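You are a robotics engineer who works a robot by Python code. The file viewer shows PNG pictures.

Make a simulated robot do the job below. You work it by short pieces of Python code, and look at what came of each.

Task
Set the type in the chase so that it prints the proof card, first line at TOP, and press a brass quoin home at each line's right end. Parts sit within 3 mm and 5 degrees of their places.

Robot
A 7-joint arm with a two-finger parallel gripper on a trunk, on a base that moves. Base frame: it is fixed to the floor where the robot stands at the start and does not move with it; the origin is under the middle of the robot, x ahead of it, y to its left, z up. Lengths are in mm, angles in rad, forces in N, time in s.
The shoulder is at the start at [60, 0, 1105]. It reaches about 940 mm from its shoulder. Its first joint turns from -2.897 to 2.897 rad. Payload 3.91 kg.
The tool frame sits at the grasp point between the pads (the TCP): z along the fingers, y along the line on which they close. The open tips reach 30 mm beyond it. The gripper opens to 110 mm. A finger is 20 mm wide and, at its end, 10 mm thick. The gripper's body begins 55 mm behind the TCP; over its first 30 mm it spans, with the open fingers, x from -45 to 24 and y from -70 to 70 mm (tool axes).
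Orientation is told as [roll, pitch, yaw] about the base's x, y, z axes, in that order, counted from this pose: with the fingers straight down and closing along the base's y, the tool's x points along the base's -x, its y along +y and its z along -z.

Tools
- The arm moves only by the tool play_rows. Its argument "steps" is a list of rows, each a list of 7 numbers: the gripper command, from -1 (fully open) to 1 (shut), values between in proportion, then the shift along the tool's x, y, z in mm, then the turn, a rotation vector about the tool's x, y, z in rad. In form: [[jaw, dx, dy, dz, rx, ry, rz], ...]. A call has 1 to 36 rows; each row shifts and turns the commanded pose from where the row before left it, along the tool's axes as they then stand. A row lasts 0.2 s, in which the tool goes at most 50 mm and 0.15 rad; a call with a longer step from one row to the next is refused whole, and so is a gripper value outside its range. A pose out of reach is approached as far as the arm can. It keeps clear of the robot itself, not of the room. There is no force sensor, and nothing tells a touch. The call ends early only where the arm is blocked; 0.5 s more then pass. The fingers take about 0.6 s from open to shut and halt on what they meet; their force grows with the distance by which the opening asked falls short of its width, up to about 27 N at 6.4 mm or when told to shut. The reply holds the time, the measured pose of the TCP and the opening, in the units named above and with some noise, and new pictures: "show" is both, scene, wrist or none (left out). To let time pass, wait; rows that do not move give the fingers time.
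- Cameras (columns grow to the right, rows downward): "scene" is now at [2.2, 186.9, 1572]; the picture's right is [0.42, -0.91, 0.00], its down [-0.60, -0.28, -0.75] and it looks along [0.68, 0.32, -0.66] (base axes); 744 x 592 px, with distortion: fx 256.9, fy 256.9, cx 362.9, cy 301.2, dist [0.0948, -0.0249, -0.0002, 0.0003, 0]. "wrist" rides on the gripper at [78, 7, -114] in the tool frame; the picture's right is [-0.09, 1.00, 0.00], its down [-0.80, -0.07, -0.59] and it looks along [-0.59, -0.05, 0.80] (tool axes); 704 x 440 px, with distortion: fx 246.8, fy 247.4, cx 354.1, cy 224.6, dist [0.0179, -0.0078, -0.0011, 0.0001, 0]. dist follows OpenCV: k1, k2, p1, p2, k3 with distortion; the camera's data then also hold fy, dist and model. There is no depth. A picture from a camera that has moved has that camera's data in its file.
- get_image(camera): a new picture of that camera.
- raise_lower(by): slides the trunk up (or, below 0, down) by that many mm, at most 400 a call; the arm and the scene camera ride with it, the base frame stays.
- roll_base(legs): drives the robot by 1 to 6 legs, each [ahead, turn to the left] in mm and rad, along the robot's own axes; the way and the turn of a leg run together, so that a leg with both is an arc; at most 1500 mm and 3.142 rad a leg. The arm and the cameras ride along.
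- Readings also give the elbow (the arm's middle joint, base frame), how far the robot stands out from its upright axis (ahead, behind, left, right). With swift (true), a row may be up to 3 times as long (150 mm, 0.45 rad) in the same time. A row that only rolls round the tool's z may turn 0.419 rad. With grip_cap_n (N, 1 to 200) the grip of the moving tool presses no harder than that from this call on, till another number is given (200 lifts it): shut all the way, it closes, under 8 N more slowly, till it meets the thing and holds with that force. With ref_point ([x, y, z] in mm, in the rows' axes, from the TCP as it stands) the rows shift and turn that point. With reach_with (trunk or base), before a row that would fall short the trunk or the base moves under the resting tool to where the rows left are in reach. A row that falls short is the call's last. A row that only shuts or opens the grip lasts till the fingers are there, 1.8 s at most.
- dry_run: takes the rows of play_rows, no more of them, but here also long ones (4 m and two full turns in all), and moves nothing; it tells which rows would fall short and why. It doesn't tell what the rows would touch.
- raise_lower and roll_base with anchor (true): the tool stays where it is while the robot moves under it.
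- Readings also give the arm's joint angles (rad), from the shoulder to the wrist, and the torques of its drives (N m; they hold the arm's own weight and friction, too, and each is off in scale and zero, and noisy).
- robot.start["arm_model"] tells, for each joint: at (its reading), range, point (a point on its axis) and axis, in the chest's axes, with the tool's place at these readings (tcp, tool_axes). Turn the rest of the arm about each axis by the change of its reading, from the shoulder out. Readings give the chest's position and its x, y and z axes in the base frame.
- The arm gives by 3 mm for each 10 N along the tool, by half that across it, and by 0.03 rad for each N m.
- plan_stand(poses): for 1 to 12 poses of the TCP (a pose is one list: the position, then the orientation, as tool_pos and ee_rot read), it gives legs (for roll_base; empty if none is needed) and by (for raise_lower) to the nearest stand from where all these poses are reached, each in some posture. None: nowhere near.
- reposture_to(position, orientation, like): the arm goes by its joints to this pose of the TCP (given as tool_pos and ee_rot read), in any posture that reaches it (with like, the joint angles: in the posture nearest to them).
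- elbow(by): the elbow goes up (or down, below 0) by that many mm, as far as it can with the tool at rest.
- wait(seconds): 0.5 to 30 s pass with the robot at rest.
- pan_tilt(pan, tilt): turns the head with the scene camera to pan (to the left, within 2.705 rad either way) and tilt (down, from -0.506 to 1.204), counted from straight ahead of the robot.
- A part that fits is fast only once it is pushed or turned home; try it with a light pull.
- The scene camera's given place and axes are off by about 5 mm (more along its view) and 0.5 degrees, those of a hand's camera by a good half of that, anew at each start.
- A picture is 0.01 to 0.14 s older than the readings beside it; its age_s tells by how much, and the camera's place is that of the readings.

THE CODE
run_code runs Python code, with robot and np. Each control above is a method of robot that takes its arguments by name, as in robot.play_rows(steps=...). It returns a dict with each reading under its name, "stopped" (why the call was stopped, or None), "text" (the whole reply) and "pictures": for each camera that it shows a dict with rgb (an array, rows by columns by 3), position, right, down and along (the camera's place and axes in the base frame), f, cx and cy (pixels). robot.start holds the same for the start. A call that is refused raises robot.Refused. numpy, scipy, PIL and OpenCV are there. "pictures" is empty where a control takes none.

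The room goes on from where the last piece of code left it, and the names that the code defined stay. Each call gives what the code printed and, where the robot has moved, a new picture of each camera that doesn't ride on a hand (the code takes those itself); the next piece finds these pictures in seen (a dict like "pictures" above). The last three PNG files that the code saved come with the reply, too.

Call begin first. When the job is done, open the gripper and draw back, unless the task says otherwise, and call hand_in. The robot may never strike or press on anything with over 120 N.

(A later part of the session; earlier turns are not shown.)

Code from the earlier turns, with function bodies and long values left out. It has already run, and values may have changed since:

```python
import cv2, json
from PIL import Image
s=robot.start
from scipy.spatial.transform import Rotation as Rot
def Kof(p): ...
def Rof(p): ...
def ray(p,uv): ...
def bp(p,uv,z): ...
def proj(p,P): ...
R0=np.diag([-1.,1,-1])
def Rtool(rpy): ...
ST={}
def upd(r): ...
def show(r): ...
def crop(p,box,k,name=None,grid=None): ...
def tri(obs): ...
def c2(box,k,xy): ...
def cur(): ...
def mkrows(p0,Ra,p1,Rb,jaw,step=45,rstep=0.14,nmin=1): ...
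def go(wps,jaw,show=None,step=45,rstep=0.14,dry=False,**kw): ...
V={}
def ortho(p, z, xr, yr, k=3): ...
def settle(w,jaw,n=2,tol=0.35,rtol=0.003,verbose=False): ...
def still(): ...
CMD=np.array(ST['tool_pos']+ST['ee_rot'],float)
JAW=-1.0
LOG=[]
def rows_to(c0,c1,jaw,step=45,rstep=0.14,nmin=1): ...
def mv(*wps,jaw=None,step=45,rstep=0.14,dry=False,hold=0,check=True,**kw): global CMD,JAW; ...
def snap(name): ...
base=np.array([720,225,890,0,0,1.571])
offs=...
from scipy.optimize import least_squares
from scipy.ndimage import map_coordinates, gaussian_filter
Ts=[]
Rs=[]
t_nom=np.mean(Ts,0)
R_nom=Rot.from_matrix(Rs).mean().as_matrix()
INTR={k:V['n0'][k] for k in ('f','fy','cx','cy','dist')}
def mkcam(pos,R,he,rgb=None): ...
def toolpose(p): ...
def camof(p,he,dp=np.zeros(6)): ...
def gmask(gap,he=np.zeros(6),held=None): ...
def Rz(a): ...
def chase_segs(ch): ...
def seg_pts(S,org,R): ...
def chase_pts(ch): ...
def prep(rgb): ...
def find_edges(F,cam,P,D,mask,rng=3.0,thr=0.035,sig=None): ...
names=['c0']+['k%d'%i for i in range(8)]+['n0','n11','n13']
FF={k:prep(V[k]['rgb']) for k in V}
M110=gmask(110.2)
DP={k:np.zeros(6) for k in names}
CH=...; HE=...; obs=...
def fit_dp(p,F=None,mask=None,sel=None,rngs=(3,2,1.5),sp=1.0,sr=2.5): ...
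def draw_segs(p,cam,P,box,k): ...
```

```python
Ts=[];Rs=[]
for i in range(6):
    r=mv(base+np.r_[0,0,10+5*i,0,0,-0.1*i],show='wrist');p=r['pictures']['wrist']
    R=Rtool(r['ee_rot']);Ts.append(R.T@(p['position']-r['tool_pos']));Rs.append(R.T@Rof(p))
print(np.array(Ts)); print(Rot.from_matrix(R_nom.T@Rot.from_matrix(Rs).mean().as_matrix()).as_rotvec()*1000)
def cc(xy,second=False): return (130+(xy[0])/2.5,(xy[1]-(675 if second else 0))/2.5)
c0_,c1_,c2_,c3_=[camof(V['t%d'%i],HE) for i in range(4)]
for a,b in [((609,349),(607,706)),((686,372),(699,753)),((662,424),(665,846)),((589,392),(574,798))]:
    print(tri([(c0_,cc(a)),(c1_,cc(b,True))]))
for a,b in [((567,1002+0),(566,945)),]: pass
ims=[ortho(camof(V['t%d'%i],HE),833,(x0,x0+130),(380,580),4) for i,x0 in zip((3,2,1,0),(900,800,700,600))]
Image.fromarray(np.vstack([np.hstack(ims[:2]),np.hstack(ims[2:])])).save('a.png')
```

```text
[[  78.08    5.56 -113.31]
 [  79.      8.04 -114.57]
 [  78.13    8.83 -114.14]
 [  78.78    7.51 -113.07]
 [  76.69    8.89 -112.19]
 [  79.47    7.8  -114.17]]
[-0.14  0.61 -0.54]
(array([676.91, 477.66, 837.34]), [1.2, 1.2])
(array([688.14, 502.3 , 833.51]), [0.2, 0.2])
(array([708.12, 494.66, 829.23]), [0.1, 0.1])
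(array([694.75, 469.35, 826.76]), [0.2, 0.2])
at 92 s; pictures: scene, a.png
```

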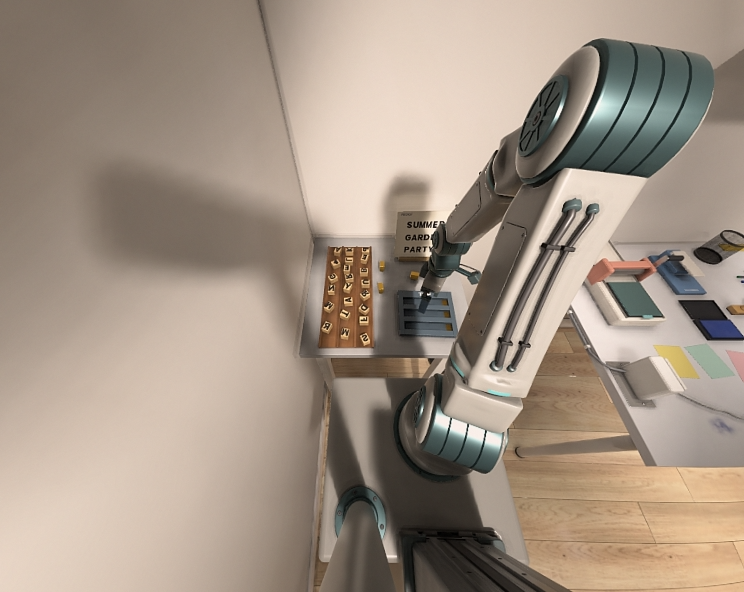

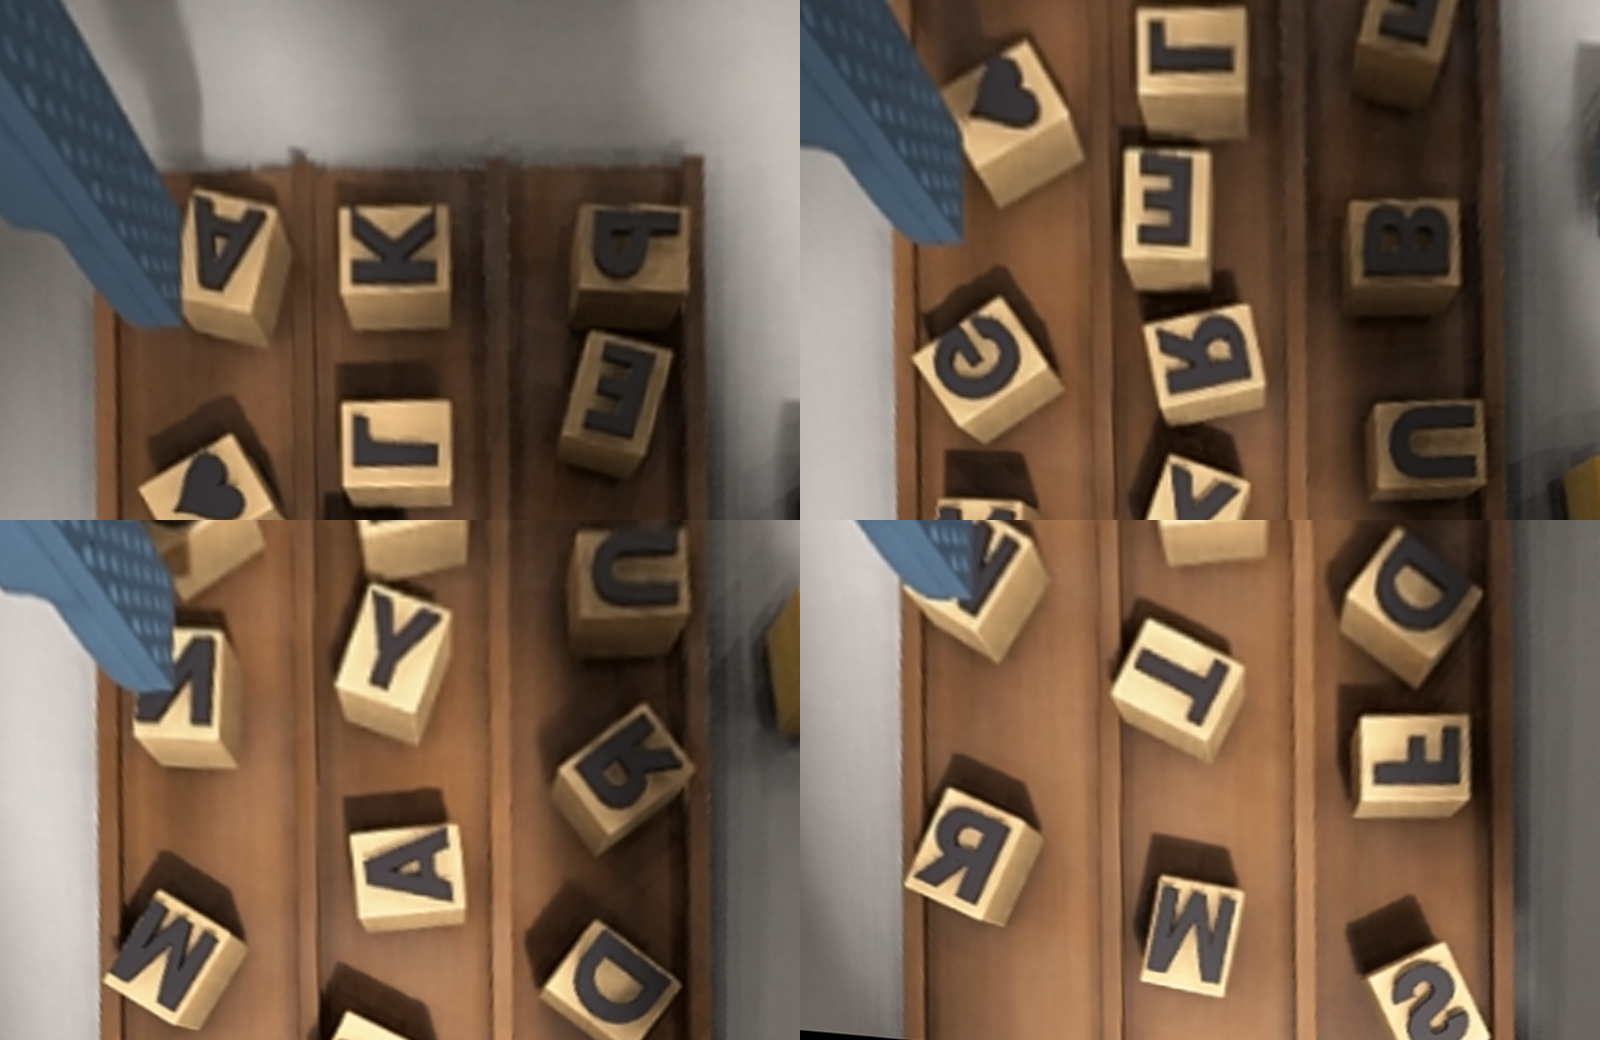

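```python
t_nom=np.array([78.2,7.3,-113.8])
def box_edges(b):
    P=np.array([[x,y,z] for x in b[0] for y in b[1] for z in b[2]],float)
    return [(P[i],P[j]) for i in range(8) for j in range(i+1,8) if (P[i]!=P[j]).sum()==1]
def overlay(p,box,k,edges,col=(255,0,0),o=None):
    if o is None:o=crop(p,box,k)
    for a,b in edges:
        u=(proj(p,np.linspace(a,b,6))-box[:2])*k
        cv2.polylines(o,[np.round(u*16).astype(np.int32)],False,col,1,cv2.LINE_AA,4)
    return o
ims=[]
for yaw in (0,1.571,-1.571):
    mv([760,330,1000,CMD[5]],[760,330,1000,yaw]);still()
    p=robot.get_image(camera='scene')['pictures']['scene']
    pos,R=cur();u=proj(p,pos+[0,0,80])[0];box=np.array([u[0]-65,u[1]-60,u[0]+65,u[1]+60])
    E=[(pos+R@a,pos+R@b) for a,b in box_edges(((-45,24),(-70,70),(-85,-55)))]
    o=overlay(p,box,5,E)
    E=[(pos+R@a,pos+R@b) for a,b in box_edges(((58,98),(-13,27),(-134,-94)))]
    ims.append(overlay(p,box,5,E,(0,255,0),o)[:598,:648])
ims.append(crop(s['pictures']['scene'],(510,290,640,410),5)[:598,:648])
Image.fromarray(np.vstack([np.hstack(ims[:2]),np.hstack(ims[2:])])).save('a.png')
```

```text
at 105 s; pictures: scene, a.png
```

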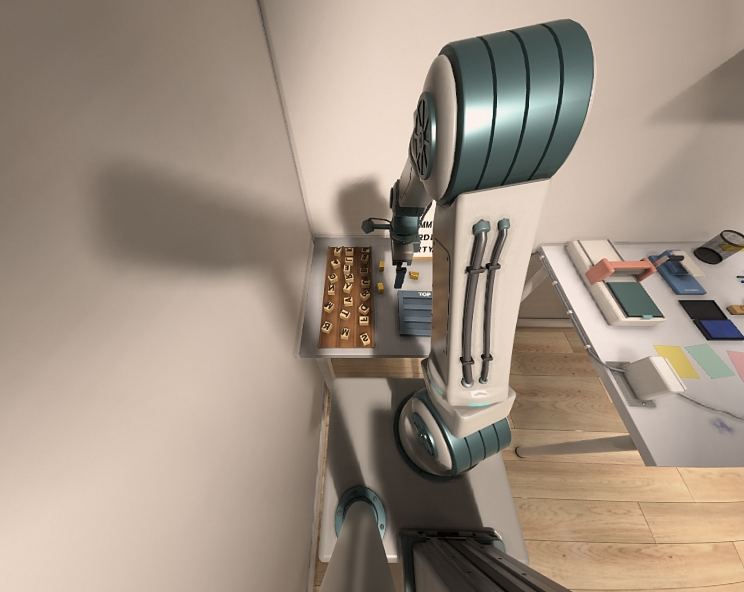

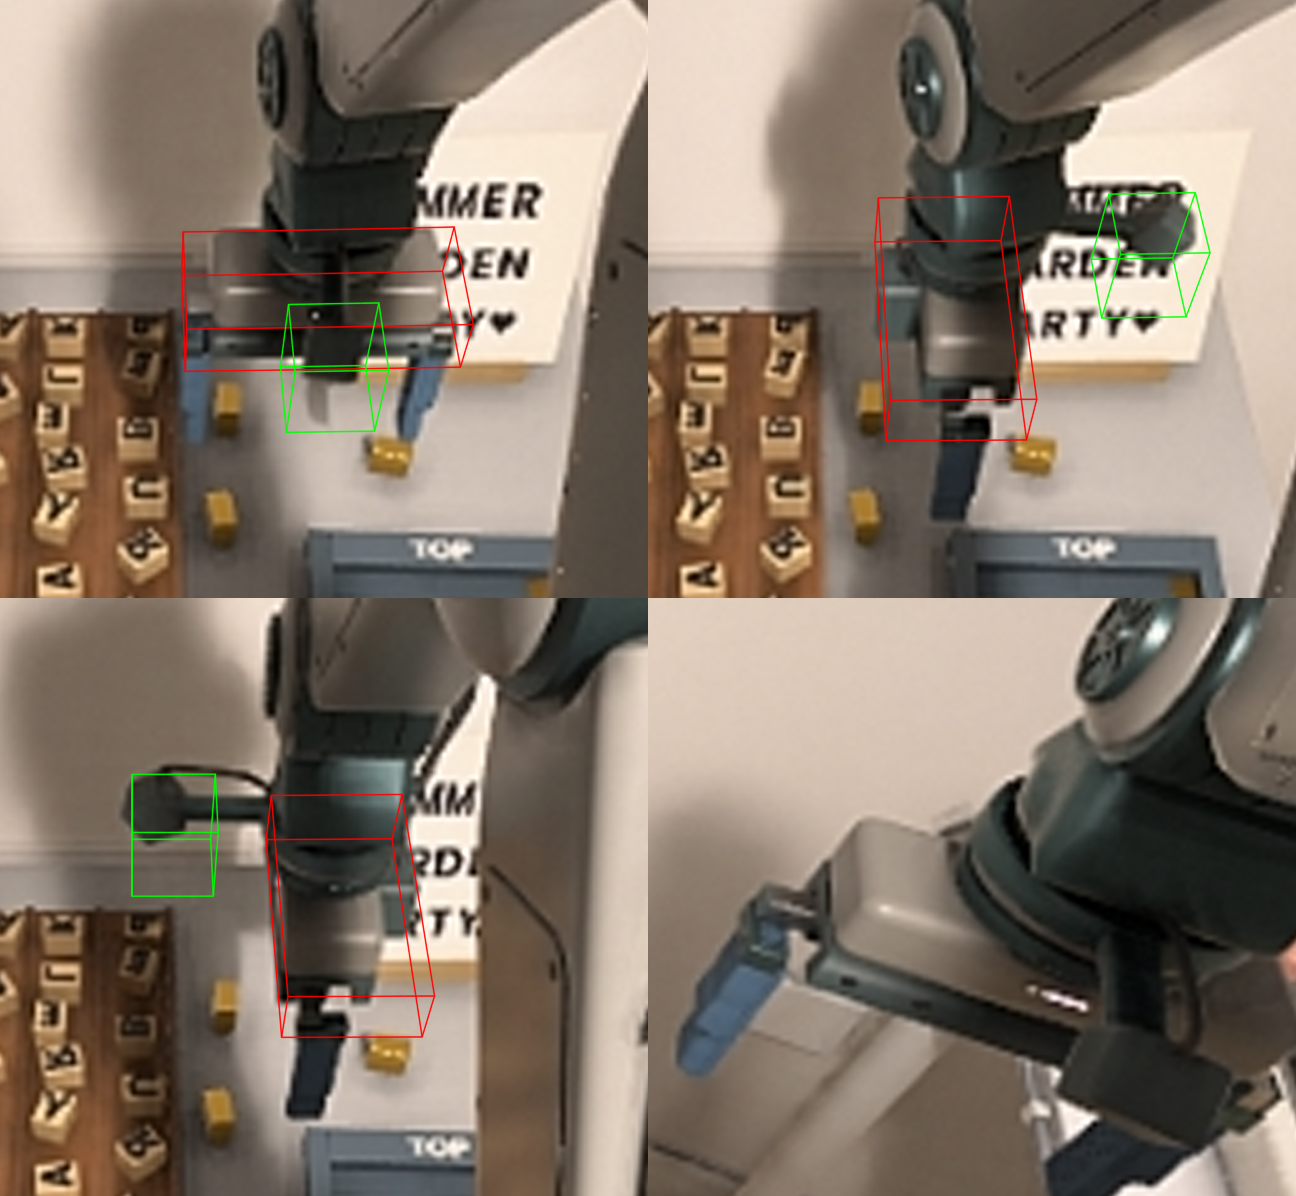

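```python
mv([760,330,960,0])
sv=[]
for i,x in enumerate((665,720,775,830,885,940,995)):
    mv([x,478,905 if i else 915,0]);still();snap('s%d'%i);sv.append('s%d'%i)
mv([930,478,915,0],[930,490,915,1.571])
for i,x in enumerate((950,880,810,740,670)):
    mv([x,490,905,1.571]);still();snap('u%d'%i);sv.append('u%d'%i)
    print(ST['joint angles'])
def fitD(log):
    c=np.array([l[0] for l in log]);m=np.array([l[1] for l in log])
    rv=np.array([Rot.from_matrix(Rtool(b[3:])@Rtool(a[3:]).T).as_rotvec() for a,b in zip(c,m)])
    return c,m[:,:3]-c[:,:3],rv*1000
c,dp_,rv=fitD(LOG)
print(np.c_[c[:,[0,1,2,5]],dp_,rv][17:])
```

```text
[-0.119, 1.005, 0.403, 1.257, -0.421, 0.965, -0.972]
[-0.117, 0.86, 0.396, 1.567, -0.426, 0.805, -0.876]
[-0.141, 0.74, 0.391, 1.824, -0.428, 0.672, -0.785]
[-0.19, 0.632, 0.38, 2.047, -0.435, 0.55, -0.684]
[-0.278, 0.538, 0.361, 2.246, -0.447, 0.433, -0.564]
[[ 720.    225.    890.      1.57   -1.6     1.1    -0.1    -7.      6.     -1.02]
 [ 720.    225.    900.      1.57   -3.      2.1    -0.3    -6.      5.      0.98]
 [ 720.    225.    905.      1.47   -1.6     2.2    -0.1    -5.27    7.56   -0.02]
 [ 720.    225.    910.      1.37   -0.2     2.1    -0.2    -3.3     8.84   -2.02]
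 [ 720.    225.    915.      1.27   -1.1     2.7    -0.7    -3.37    9.41    0.98]
 [ 720.    225.    920.      1.17   -0.9     2.1     0.3    -3.69    1.56    1.  ]
 [ 720.    225.    925.      1.07   -0.4     3.1    -0.9    -3.11    0.56    1.  ]
 [ 760.    330.   1000.      0.     -0.4     5.     -0.9    -8.04    8.97    8.04]
 [ 760.    330.   1000.      1.57   -0.7     1.9    -1.3    -5.01    2.99    2.99]
 [ 760.    330.   1000.     -1.57    0.6     3.2    -2.1     1.01    8.     -1.  ]
 [ 760.    330.    960.      0.     -0.5     3.1     0.5    -6.01    5.99    4.02]
 [ 665.    478.    915.      0.      0.6     2.5    -0.8    -5.      4.99    2.01]
 [ 720.    478.    905.      0.     -1.3     3.6    -0.7    -4.      7.      1.01]
 [ 775.    478.    905.      0.     -1.2     2.     -1.1    -7.      7.     -0.98]
 [ 830.    478.    905.      0.     -0.5     2.1    -1.4    -5.      8.     -0.98]
 [ 885.    478.    905.      0.     -1.6     3.5    -3.1    -6.      9.     -0.97]
 [ 940.    478.    905.      0.     -2.4     3.     -1.6    -6.      7.      1.02]
 [ 995.    478.    905.      0.     -1.4     3.1    -2.8    -6.      7.     -0.98]
 [ 930.    490.    915.      1.57   -1.4     2.6    -1.6    -5.      1.99    1.99]
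 [ 950.    490.    905.      1.57   -2.7     1.3    -3.1    -6.      0.01   -3.  ]
 [ 880.    490.    905.      1.57   -0.8     1.7    -4.2    -4.     -1.99   -5.  ]
 [ 810.    490.    905.      1.57    0.      4.2    -3.4    -6.      5.     -1.01]
 [ 740.    490.    905.      1.57   -0.8     3.7    -2.4    -6.      5.     -2.01]
 [ 670.    490.    905.      1.57   -1.7     2.6    -1.     -4.      4.     -1.01]]
at 128 s; pictures: scene
```

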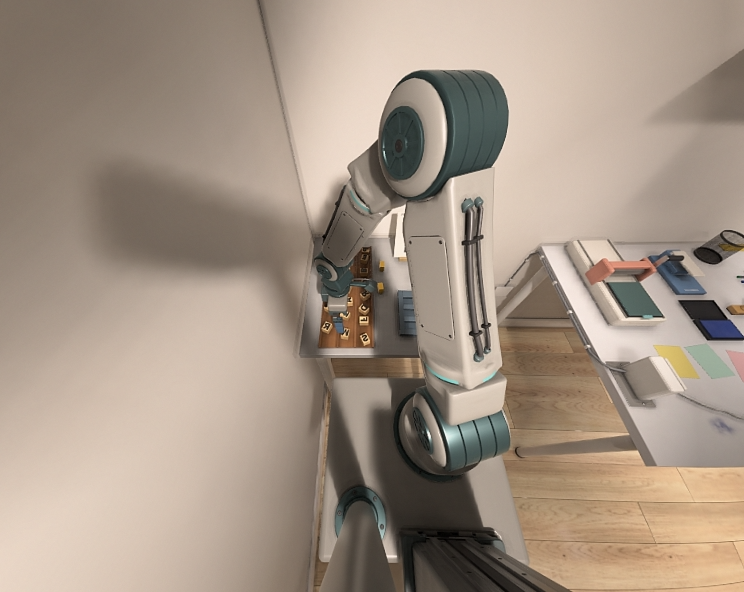

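```python
def estD(log):
    c,dp_,rv=fitD(log);o=np.array([750,330,890.])
    def res(x):
        return np.r_[((x[:3]+np.cross(x[3:]/1000,c[:,:3]-o))-dp_).ravel()/0.9,((x[3:]-rv)/2.5).ravel()]
    return least_squares(res,np.zeros(6)).x,o
def applyD(c,x,o):
    Rd=Rot.from_rotvec(x[3:]/1000).as_matrix()
    e=Rot.from_matrix(Rd@Rtool(c[3:])@R0.T).as_euler('xyz');e[2]+=2*np.pi*np.round((c[5]-e[2])/2/np.pi)
    return np.r_[o+x[:3]+Rd@(c[:3]-o),e]
def rebase(log):
    global CMD,LOG
    x,o=estD(log);print('D',x)
    CMD=applyD(CMD,x,o);LOG=[(applyD(a,x,o),b,q) for a,b,q in LOG]
    for p in V.values():
        if 'cmd' in p:p['cmd']=applyD(p['cmd'],x,o)
rebase(LOG[:1]+LOG[11:])
def toolpose(p):
    Rc=Rot.from_matrix(Rof(p)).as_matrix()@R_nom.T;pc=np.array(p['position'])-Rc@t_nom
    Ps=[pc,p['tcp']];Rs=[Rc,Rtool(p['rpy'])];w=[1,1];wr=[1,0.7]
    if 'cmd' in p and not p.get('nocmd'):Ps.append(p['cmd'][:3]);Rs.append(Rtool(p['cmd'][3:]));w.append(1.5);wr.append(0.2)
    return np.average(Ps,0,w),Rot.from_matrix(Rs).mean(wr).as_matrix()
_tp=toolpose
def toolpose(p):
    if '_tp' not in p:p['_tp']=_tp(p)
    return p['_tp']
names=['c0']+['k%d'%i for i in range(8)]+['n0','n11','n13','n15','n4']
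DP={k:np.zeros(6) for k in names}
for it,rng in enumerate((4,3,2,1.5,1.5)):
    P,D,I=chase_pts(CH)
    obs={k:find_edges(FF[k],camof(V[k],HE,DP[k]),P,D,M110,rng) for k in names}
    def res(x):
        he=x[:6];ch=x[6:16];P,_,_=chase_pts(ch);o=[he[:3]/3,he[3:]/5]
        for i,k in enumerate(names):
            dp=x[16+6*i:22+6*i];e,nr,ok,b=obs[k]
            rr=((proj(camof(V[k],he,dp),P[ok])-e[ok])*nr[ok]).sum(1)/0.6
            o+=[np.sign(rr)*np.sqrt(np.log1p(rr**2)),dp[:3]/0.55,dp[3:]/1.3]
        return np.concatenate(o)
    sol=least_squares(res,np.r_[HE,CH,np.concatenate([DP[k] for k in names])],max_nfev=12)
    HE=sol.x[:6];CH=sol.x[6:16]
    for i,k in enumerate(names):DP[k]=sol.x[16+6*i:22+6*i]
print(sol.cost,HE,CH,t_nom+HE[:3]);print(np.array(list(DP.values())))
SO={'S':(609,423,28),'F':(670.8,426,-90),'D':(713.8,426,52),'R2':(768.8,422,130),'U':(819,422,-88),'B':(870,428.8,90),'E2':(932.5,425,-13),'P':(968,421.5,90),
'M1':(626,482,172),'T':(690,484.5,-116),'A1':(743,478,96),'Y':(800,480,-22),'R3':(840.5,478.8,-78),'E1':(879.3,488.8,-2),'L':(920,481,-90),'K':(968.8,481.5,90),
'R1':(647,539.5,-23),'M2':(723,538.8,150),'N':(790,535.5,0),'G':(840.8,535.8,-53),'H':(906.7,529.3,-60),'A2':(969,523.8,163)}
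SO={k:np.array([v[0],v[1],np.radians(v[2])]) for k,v in SO.items()}
DIM=np.array([27.,21.5,832,806.])  # length, width, ztop, zbottom
def sort_edges(so,dim):
    return [(np.r_[so[:2],0]+Rz(so[2])@a,np.r_[so[:2],0]+Rz(so[2])@b) for a,b in box_edges(((-dim[0]/2,dim[0]/2),(-dim[1]/2,dim[1]/2),(dim[3],dim[2])))]
E=sum([sort_edges(v,DIM) for v in SO.values()],[])
Image.fromarray(overlay(camof(V['s2'],HE),np.array((180,0,520,260)),4,E)).save('a.png')
Image.fromarray(overlay(camof(V['u2'],HE),np.array((150,0,550,260)),3.5,E)).save('b.png')
```

```text
D [-1.17  2.54 -0.95 -5.22  5.61  0.55]
261.13765242161963 [ 1.5  -0.97  0.15 -3.73 -1.83  1.63] [703.96 220.48 817.17 -28.1   28.77  45.95 149.55  15.13  27.33  17.36] [  79.7     6.33 -113.65]
[[-0.11 -0.31 -0.1  -0.11 -0.03  0.01]
 [-0.78 -0.45  0.14 -0.1   0.41 -0.21]
 [-0.67  0.17  0.17 -0.03  0.39 -0.83]
 [ 0.45  0.06  0.21  0.14 -0.32  0.53]
 [-0.18  0.36 -0.3  -0.03 -0.44 -0.26]
 [-0.09  0.24  0.17  0.37 -0.08  0.01]
 [ 0.17  0.02  0.32  0.05 -0.01  0.41]
 [ 0.6   0.02 -0.21  0.29 -0.8   0.66]
 [ 0.6  -0.11  0.21  0.31  0.13 -0.01]
 [ 0.2   0.18  0.    0.33 -0.17  0.61]
 [-0.06 -0.09  0.17  0.54  0.3   0.28]
 [-0.23 -0.23 -0.02 -0.3   0.12 -0.53]
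 [ 0.08  0.43 -0.41 -0.31 -0.68 -0.1 ]
 [ 0.02 -0.28 -0.36  0.76 -0.06 -0.73]]
at 128 s; pictures: a.png, b.png
```

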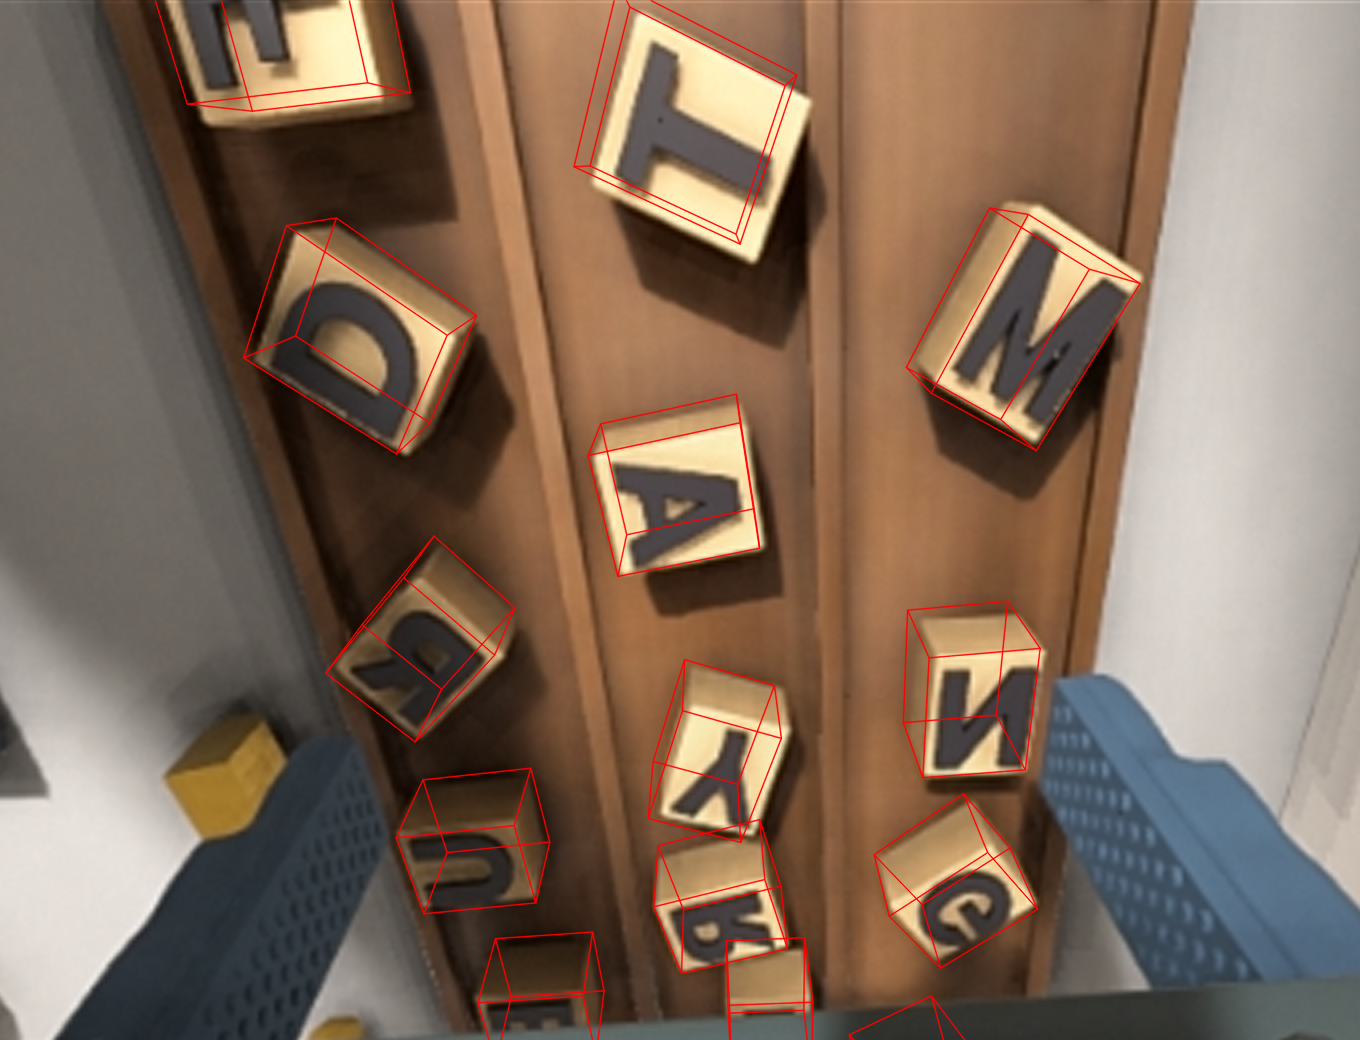

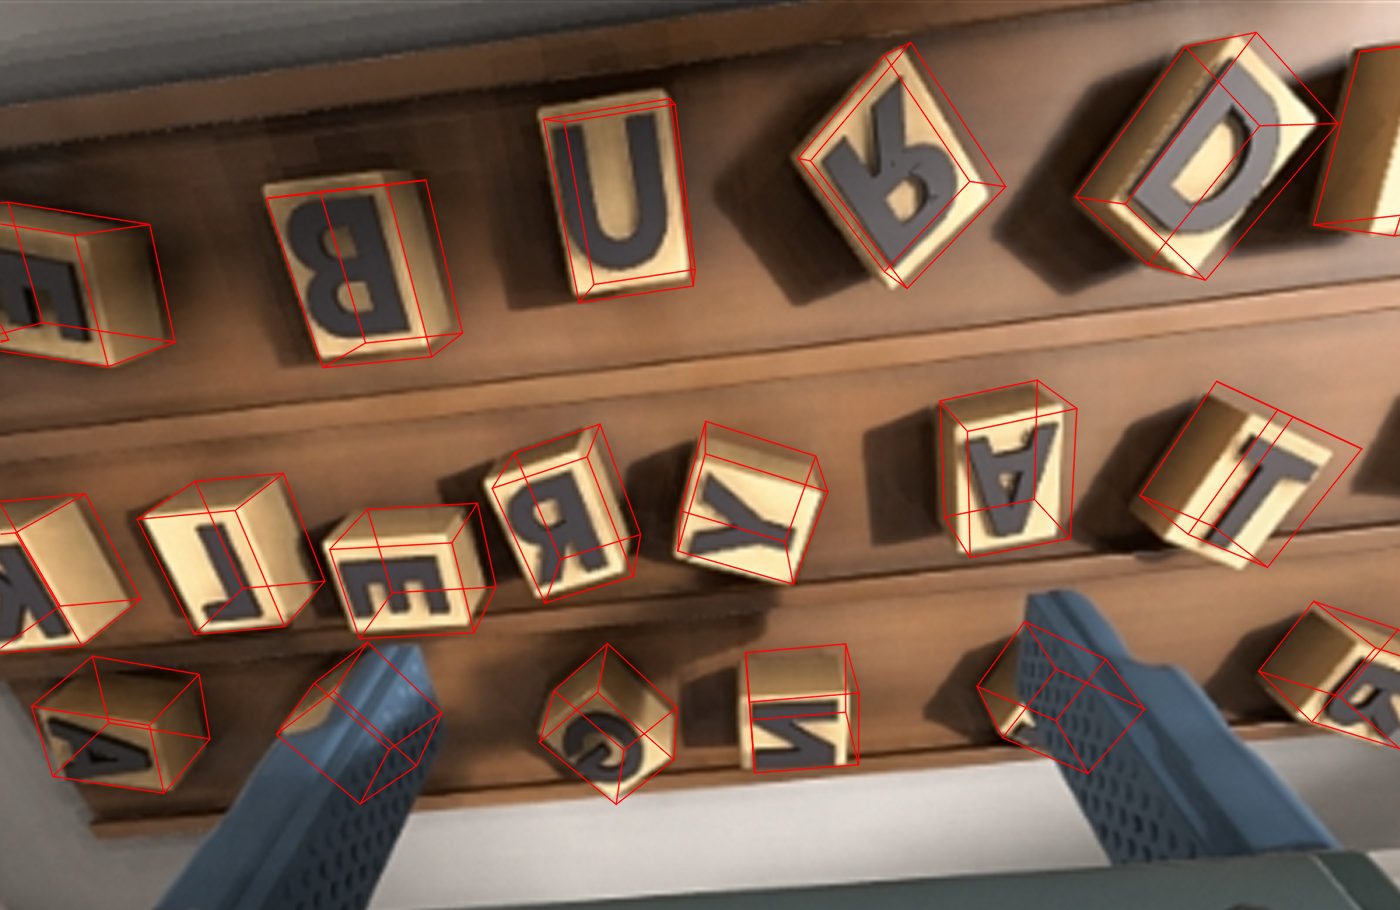

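```python
SG=np.array([[x,y,z] for x in (-1,1) for y in (-1,1) for z in (-1,1)],float)
BE=[(i,j) for i in range(8) for j in range(i+1,8) if (SG[i]!=SG[j]).sum()==1]
def box_samples(c,R,half,campos,n=7,crease=True,bottom=True):
    # returns unit-box coordinates and directions of visible edges
    cl=R.T@(campos-c);U=[];Dd=[];Wt=[]
    for i,j in BE:
        ax=int(np.argmax(SG[i]!=SG[j]));vis=[SG[i][a]*cl[a]-half[a] for a in range(3) if a!=ax]
        nv=sum(v>0 for v in vis)
        if nv==0 or (nv==2 and not crease):continue
        if not bottom and ax!=2 and SG[i][2]<0: continue
        if ax!=2 and SG[i][2]<0 and max(vis)<12: continue
        if nv==2 and min(vis)<12: continue
        t=np.linspace(0.14,0.86,n)[:,None];U.append(SG[i]+(SG[j]-SG[i])*t);Dd.append(np.tile(np.eye(3)[ax],(n,1)));Wt+=[1. if nv==1 else 0.6]*n
    return np.vstack(U),np.vstack(Dd),np.array(Wt)
def sbox(so,dim): return np.r_[so[:2],(dim[2]+dim[3])/2],Rz(so[2]),np.array([dim[0]/2,dim[1]/2,(dim[2]-dim[3])/2])
def occl_mask(cam,base,me,others,dim):
    m=base.copy();d0=np.linalg.norm(me[:2]-cam['position'][:2])
    for so in others:
        if so is me or np.linalg.norm(so[:2]-cam['position'][:2])>d0 or np.linalg.norm(so[:2]-me[:2])>70:continue
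        c,R,h=sbox(so,dim);cv2.fillConvexPoly(m,cv2.convexHull(proj(cam,c+(SG*(h+1.5))@R.T).astype(np.int32)),1)
    return m
def rob(r): return np.sign(r)*np.sqrt(np.log1p(r**2))
for k in sv: FF[k]=prep(V[k]['rgb'])
DPs={k:np.zeros(6) for k in sv};keys=list(SO)
from scipy.sparse import lil_matrix
for it,rng in enumerate((6,5,4,3,2,1.5)):
    ob=[]
    for vi,k in enumerate(sv):
        cam=camof(V[k],HE,DPs[k])
        for si,n in enumerate(keys):
            c,R,h=sbox(SO[n],DIM)
            if np.linalg.norm(c[:2]-cam['position'][:2])>150 or (c-cam['position'])@cam['along']<80:continue
            U,Dd,Wt=box_samples(c,R,h,cam['position'])
            e,nr,ok,b=find_edges(FF[k],cam,c+(U*h)@R.T,Dd@R.T,occl_mask(cam,M110,SO[n],SO.values(),DIM),rng,thr=0.06)
            if ok.sum()>10: ob.append((vi,si,U[ok],e[ok],nr[ok],Wt[ok]))
    nv=len(sv)
    def res(x):
        dim=x[:4];dps=x[4:4+6*nv].reshape(-1,6);sos=x[4+6*nv:].reshape(-1,3)
        cams=[camof(V[k],HE,dps[i]) for i,k in enumerate(sv)];o=[(dps/np.array([.55]*3+[1.3]*3)).ravel()]
        for vi,si,U,e,nr,Wt in ob:
            c,R,h=sbox(sos[si],dim);o.append(Wt*rob(((proj(cams[vi],c+(U*h)@R.T)-e)*nr).sum(1)/max(0.7,rng/3)))
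        return np.concatenate(o)
    x0=np.r_[DIM,np.concatenate([DPs[k] for k in sv]),np.concatenate([SO[n] for n in keys])]
    sol=least_squares(res,x0,max_nfev=6,x_scale='jac');x=sol.x
    DIM=x[:4]
    for i,k in enumerate(sv):DPs[k]=x[4+6*i:10+6*i]
    for i,n in enumerate(keys):SO[n]=x[4+6*nv+3*i:7+6*nv+3*i]
    print(it,sol.cost,DIM,len(ob))
for n in keys: print(n,SO[n][:2],np.degrees(SO[n][2]).round(1))
def face(cam,so,z,k=7,ext=(17,14)):
    a=np.arange(ext[0],-ext[0],-1/k);b=np.arange(ext[1],-ext[1],-1/k);A,B=np.meshgrid(a,b,indexing='ij')
    P=np.c_[A.ravel(),B.ravel(),np.full(A.size,0)]@Rz(so[2]).T+np.r_[so[:2],z]
    uv=proj(cam,P).astype(np.float32)
    return cv2.remap(cam['rgb'],uv[:,0].reshape(A.shape),uv[:,1].reshape(A.shape),cv2.INTER_CUBIC)
tiles=[]
for n in keys:
    best=None
    for k in sv:
        cam=camof(V[k],HE,DPs[k]);c,R,h=sbox(SO[n],DIM);u=proj(cam,c+(SG*h)@R.T)
        d=np.linalg.norm(c[:2]-cam['position'][:2])
        if u[:,1].min()>0 and d<150 and (best is None or d<best[0]):best=(d,cam)
    t=face(best[1],SO[n],DIM[2]+1);t=np.clip(t*(220/np.percentile(t,97)),0,255).astype(np.uint8);cv2.putText(t,n,(2,16),0,0.6,(0,255,0),2);tiles.append(t)
tiles+=[tiles[0]*0]*2
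Image.fromarray(np.vstack([np.hstack(tiles[6*i:6*i+6]) for i in range(4)])).save('a.png')
E=sum([sort_edges(v,DIM) for v in SO.values()],[])
Image.fromarray(overlay(camof(V['s2'],HE,DPs['s2']),np.array((180,0,520,260)),4,E)).save('b.png')
```

```text
0 599.5574614852635 [ 27.55  21.49 827.99 806.26] 123
1 523.0461108313025 [ 27.73  21.6  827.42 806.36] 124
2 473.5348221490467 [ 27.79  21.68 827.28 806.5 ] 124
3 440.3471791023276 [ 27.82  21.76 827.21 806.58] 125
4 480.22486029991023 [ 27.83  21.83 827.15 806.65] 125
5 379.10150269567566 [ 27.83  21.88 827.12 806.7 ] 124
S [608.33 421.86] 24.6
F [672.51 425.55] -89.4
D [714.76 425.76] 52.8
R2 [770.42 422.28] 127.2
U [820.51 420.48] -88.1
B [872.3  426.91] 90.4
E2 [934.67 424.83] -14.7
P [971.77 420.4 ] 88.4
M1 [626.74 482.95] 168.3
T [692.6  486.68] -116.5
A1 [744.43 478.56] 95.4
Y [801.52 482.35] -19.9
R3 [843.51 478.86] -78.0
E1 [882.57 488.55] -1.7
L [921.81 481.9 ] -88.9
K [971.81 482.19] 91.0
R1 [647.94 541.48] -24.9
M2 [722.44 540.83] 147.4
N [792.8  537.68] -2.2
G [842.21 536.84] -56.2
H [908.27 530.87] -60.3
A2 [971.63 526.36] 166.8
at 128 s; pictures: a.png, b.png
```

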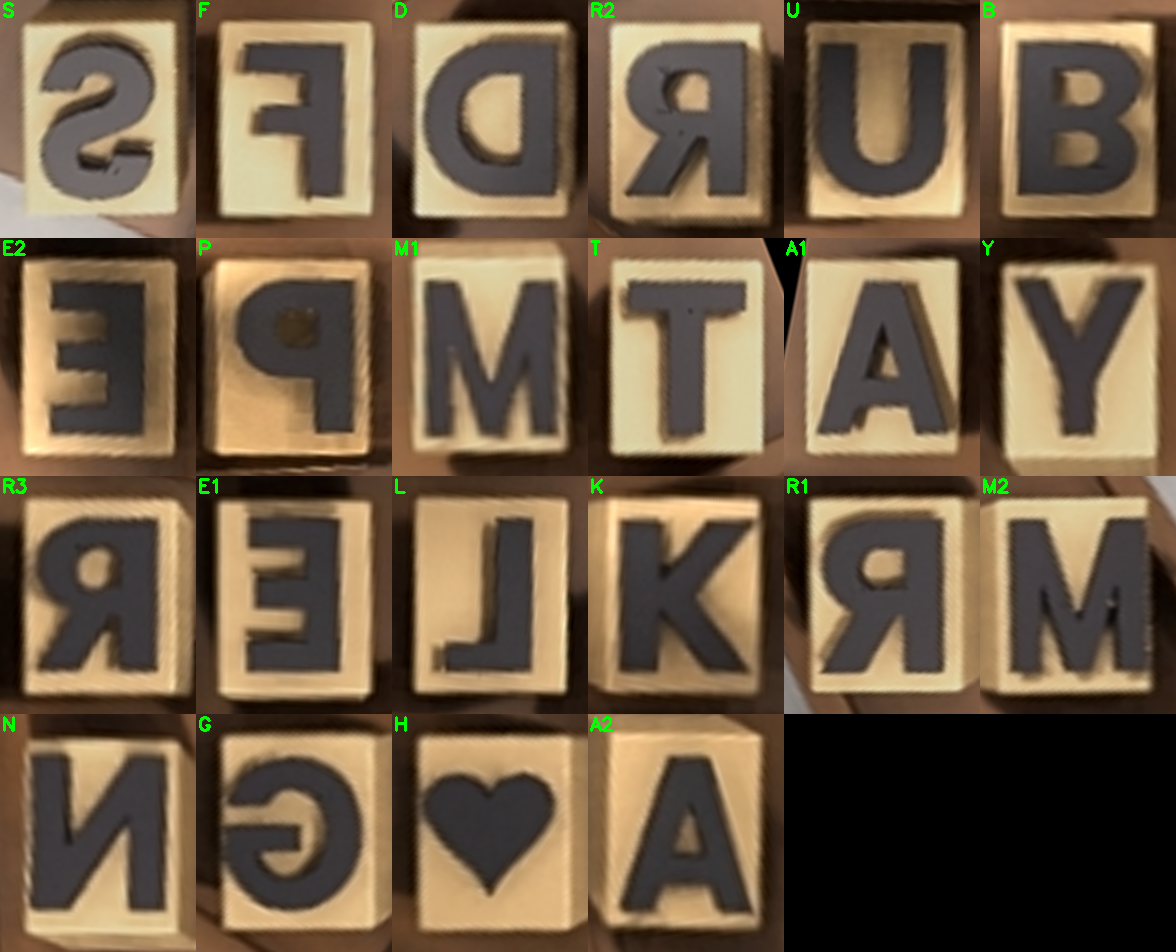

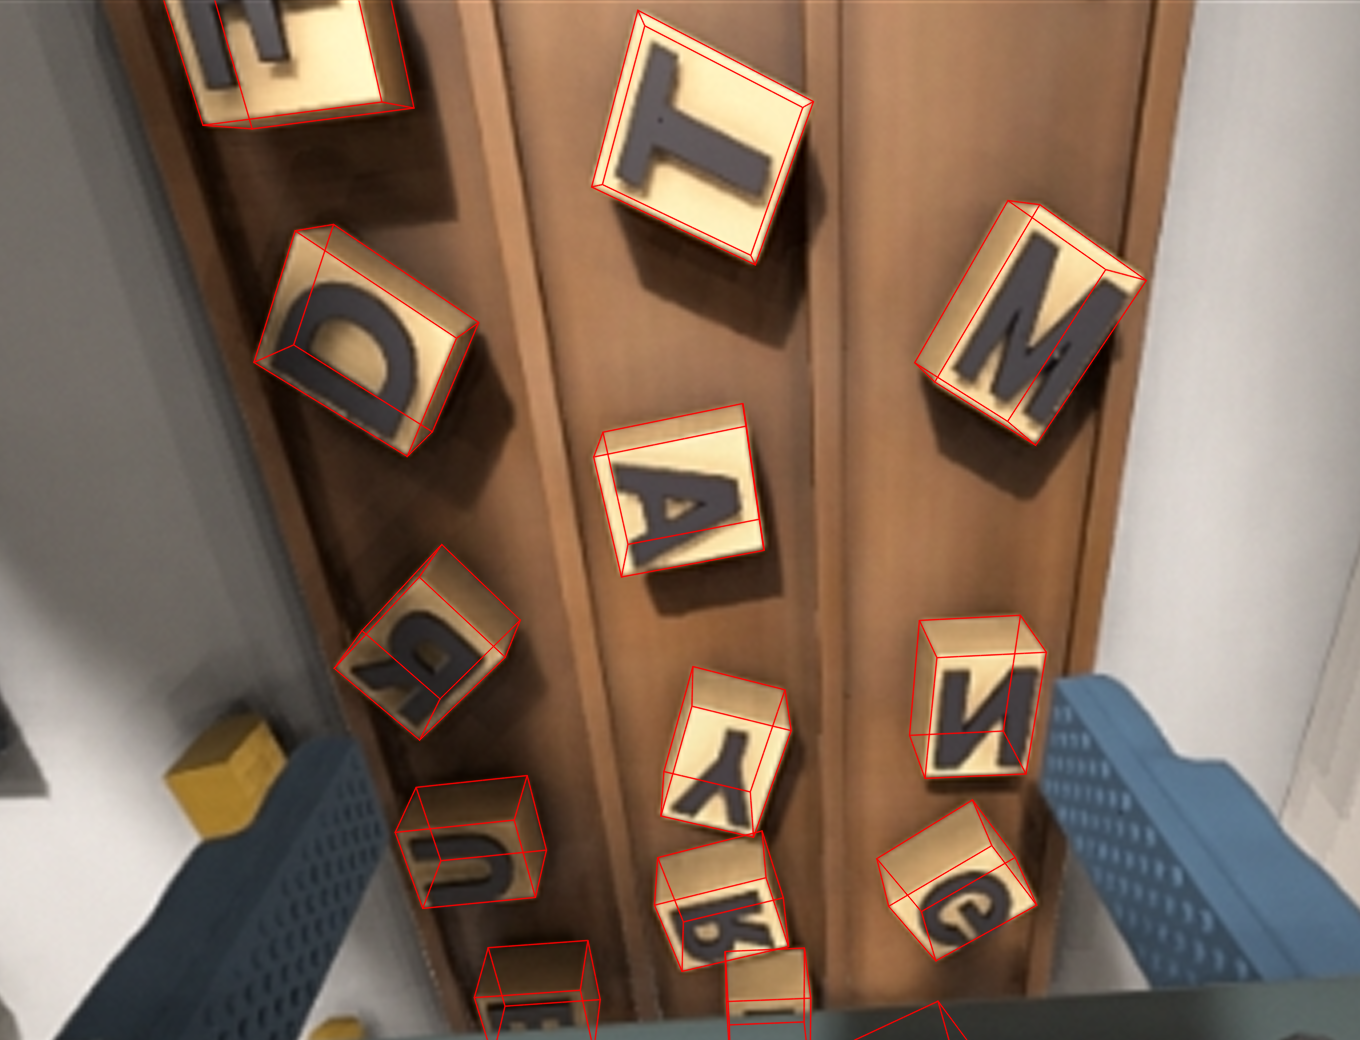

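```python
qv={'q0':[800,400,900,1.571],'q1':[850,370,895,1.571],'q2':[850,350,895,0],'q3':[900,400,900,0],'q4':[860,250,895,0],'q5':[840,230,895,1.0],'q6':[840,230,895,-1.0],'q7':[830,350,895,-1.571]}
for k,w in qv.items():
    mv(w);still();snap(k)
Image.fromarray(np.vstack([np.hstack([crop(V['q%d'%(2*i+j)],(120,0,590,260),1.5) for j in range(2)]) for i in range(4)])).save('a.png')
```

```text
at 146 s; pictures: scene, a.png
```

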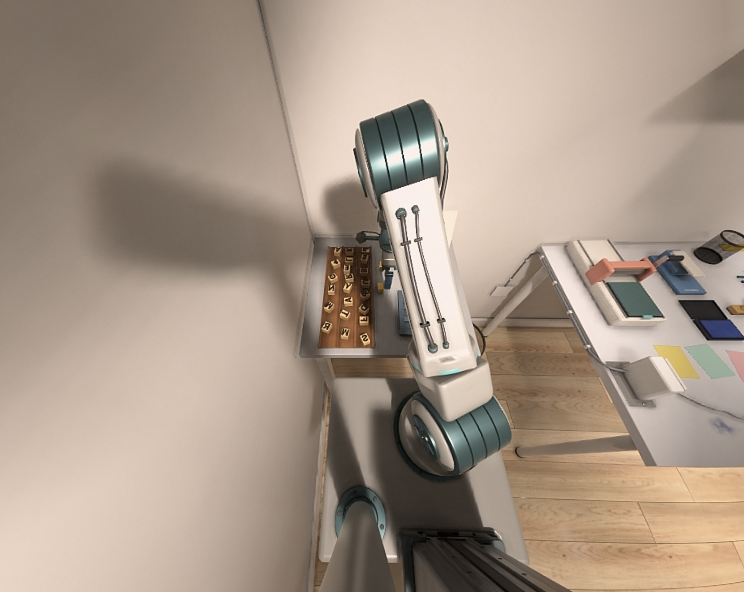

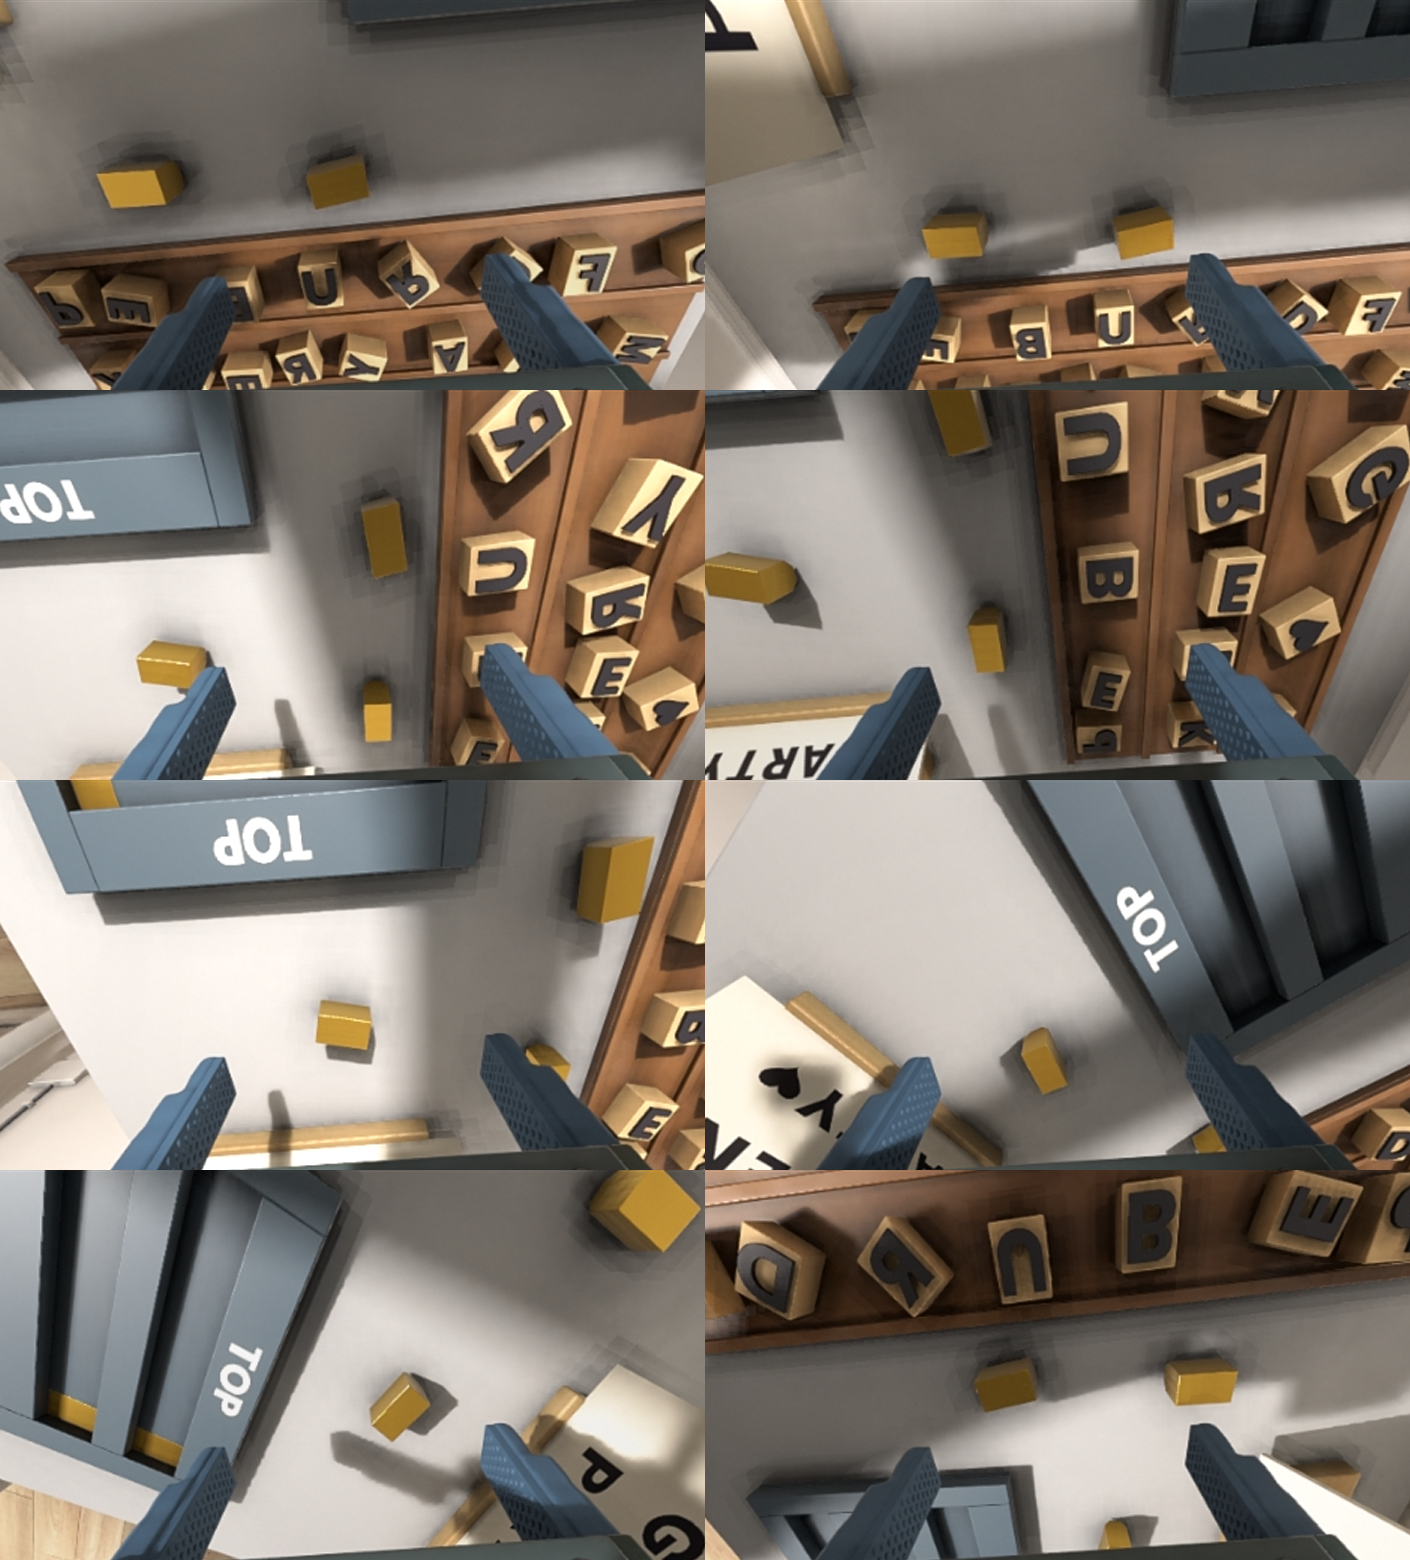

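```python
QO={'Q1':np.array([821,363,np.radians(5)]),'Q2':np.array([925,355,np.radians(-3)]),'Q3':np.array([874,255,np.radians(80)])}
def p15(i,xy): return (120+(xy[0]-705*(i%2))/1.5,(xy[1]-390*(i//2))/1.5)
qc=[camof(V['q%d'%i],HE) for i in range(8)]
for n,l in {'Q1':[(0,(339,186)),(2,(385,540)),(7,(1005,1392))],'Q2':[(1,(952,243)),(3,(988,644)),(7,(1205,1388))],'Q3':[(4,(343,1033)),(5,(1046,1068)),(6,(393,1415))]}.items():
    X,e=tri([(qc[i],p15(i,xy)) for i,xy in l]);print(n,X,e);QO[n][:2]=X[:2]
tiles=[]
for n,ii in (('Q1',(0,2,4,6,7)),('Q2',(0,1,2,3,7)),('Q3',(2,3,4,5,6))):
    row=[]
    for i in ii:
        u=proj(qc[i],np.r_[QO[n][:2],812])[0];row.append(crop(qc[i],(u[0]-40,u[1]-40,u[0]+40,u[1]+40),3.6)[:286,:286])
    tiles.append(np.hstack(row))
Image.fromarray(np.vstack(tiles)).save('a.png')
u=proj(qc[3],np.r_[QO['Q3'][:2],812])[0];crop(V['t2'],(90,130,190,210),10,'b.png');
```

```text
Q1 [804.43 368.09 825.63] [0.2, 0.3, 0.3]
Q2 [903.95 360.85 824.68] [1.2, 1.5, 0.5]
Q3 [857.86 243.45 828.87] [1.6, 0.6, 1.3]
at 146 s; pictures: a.png, b.png
```

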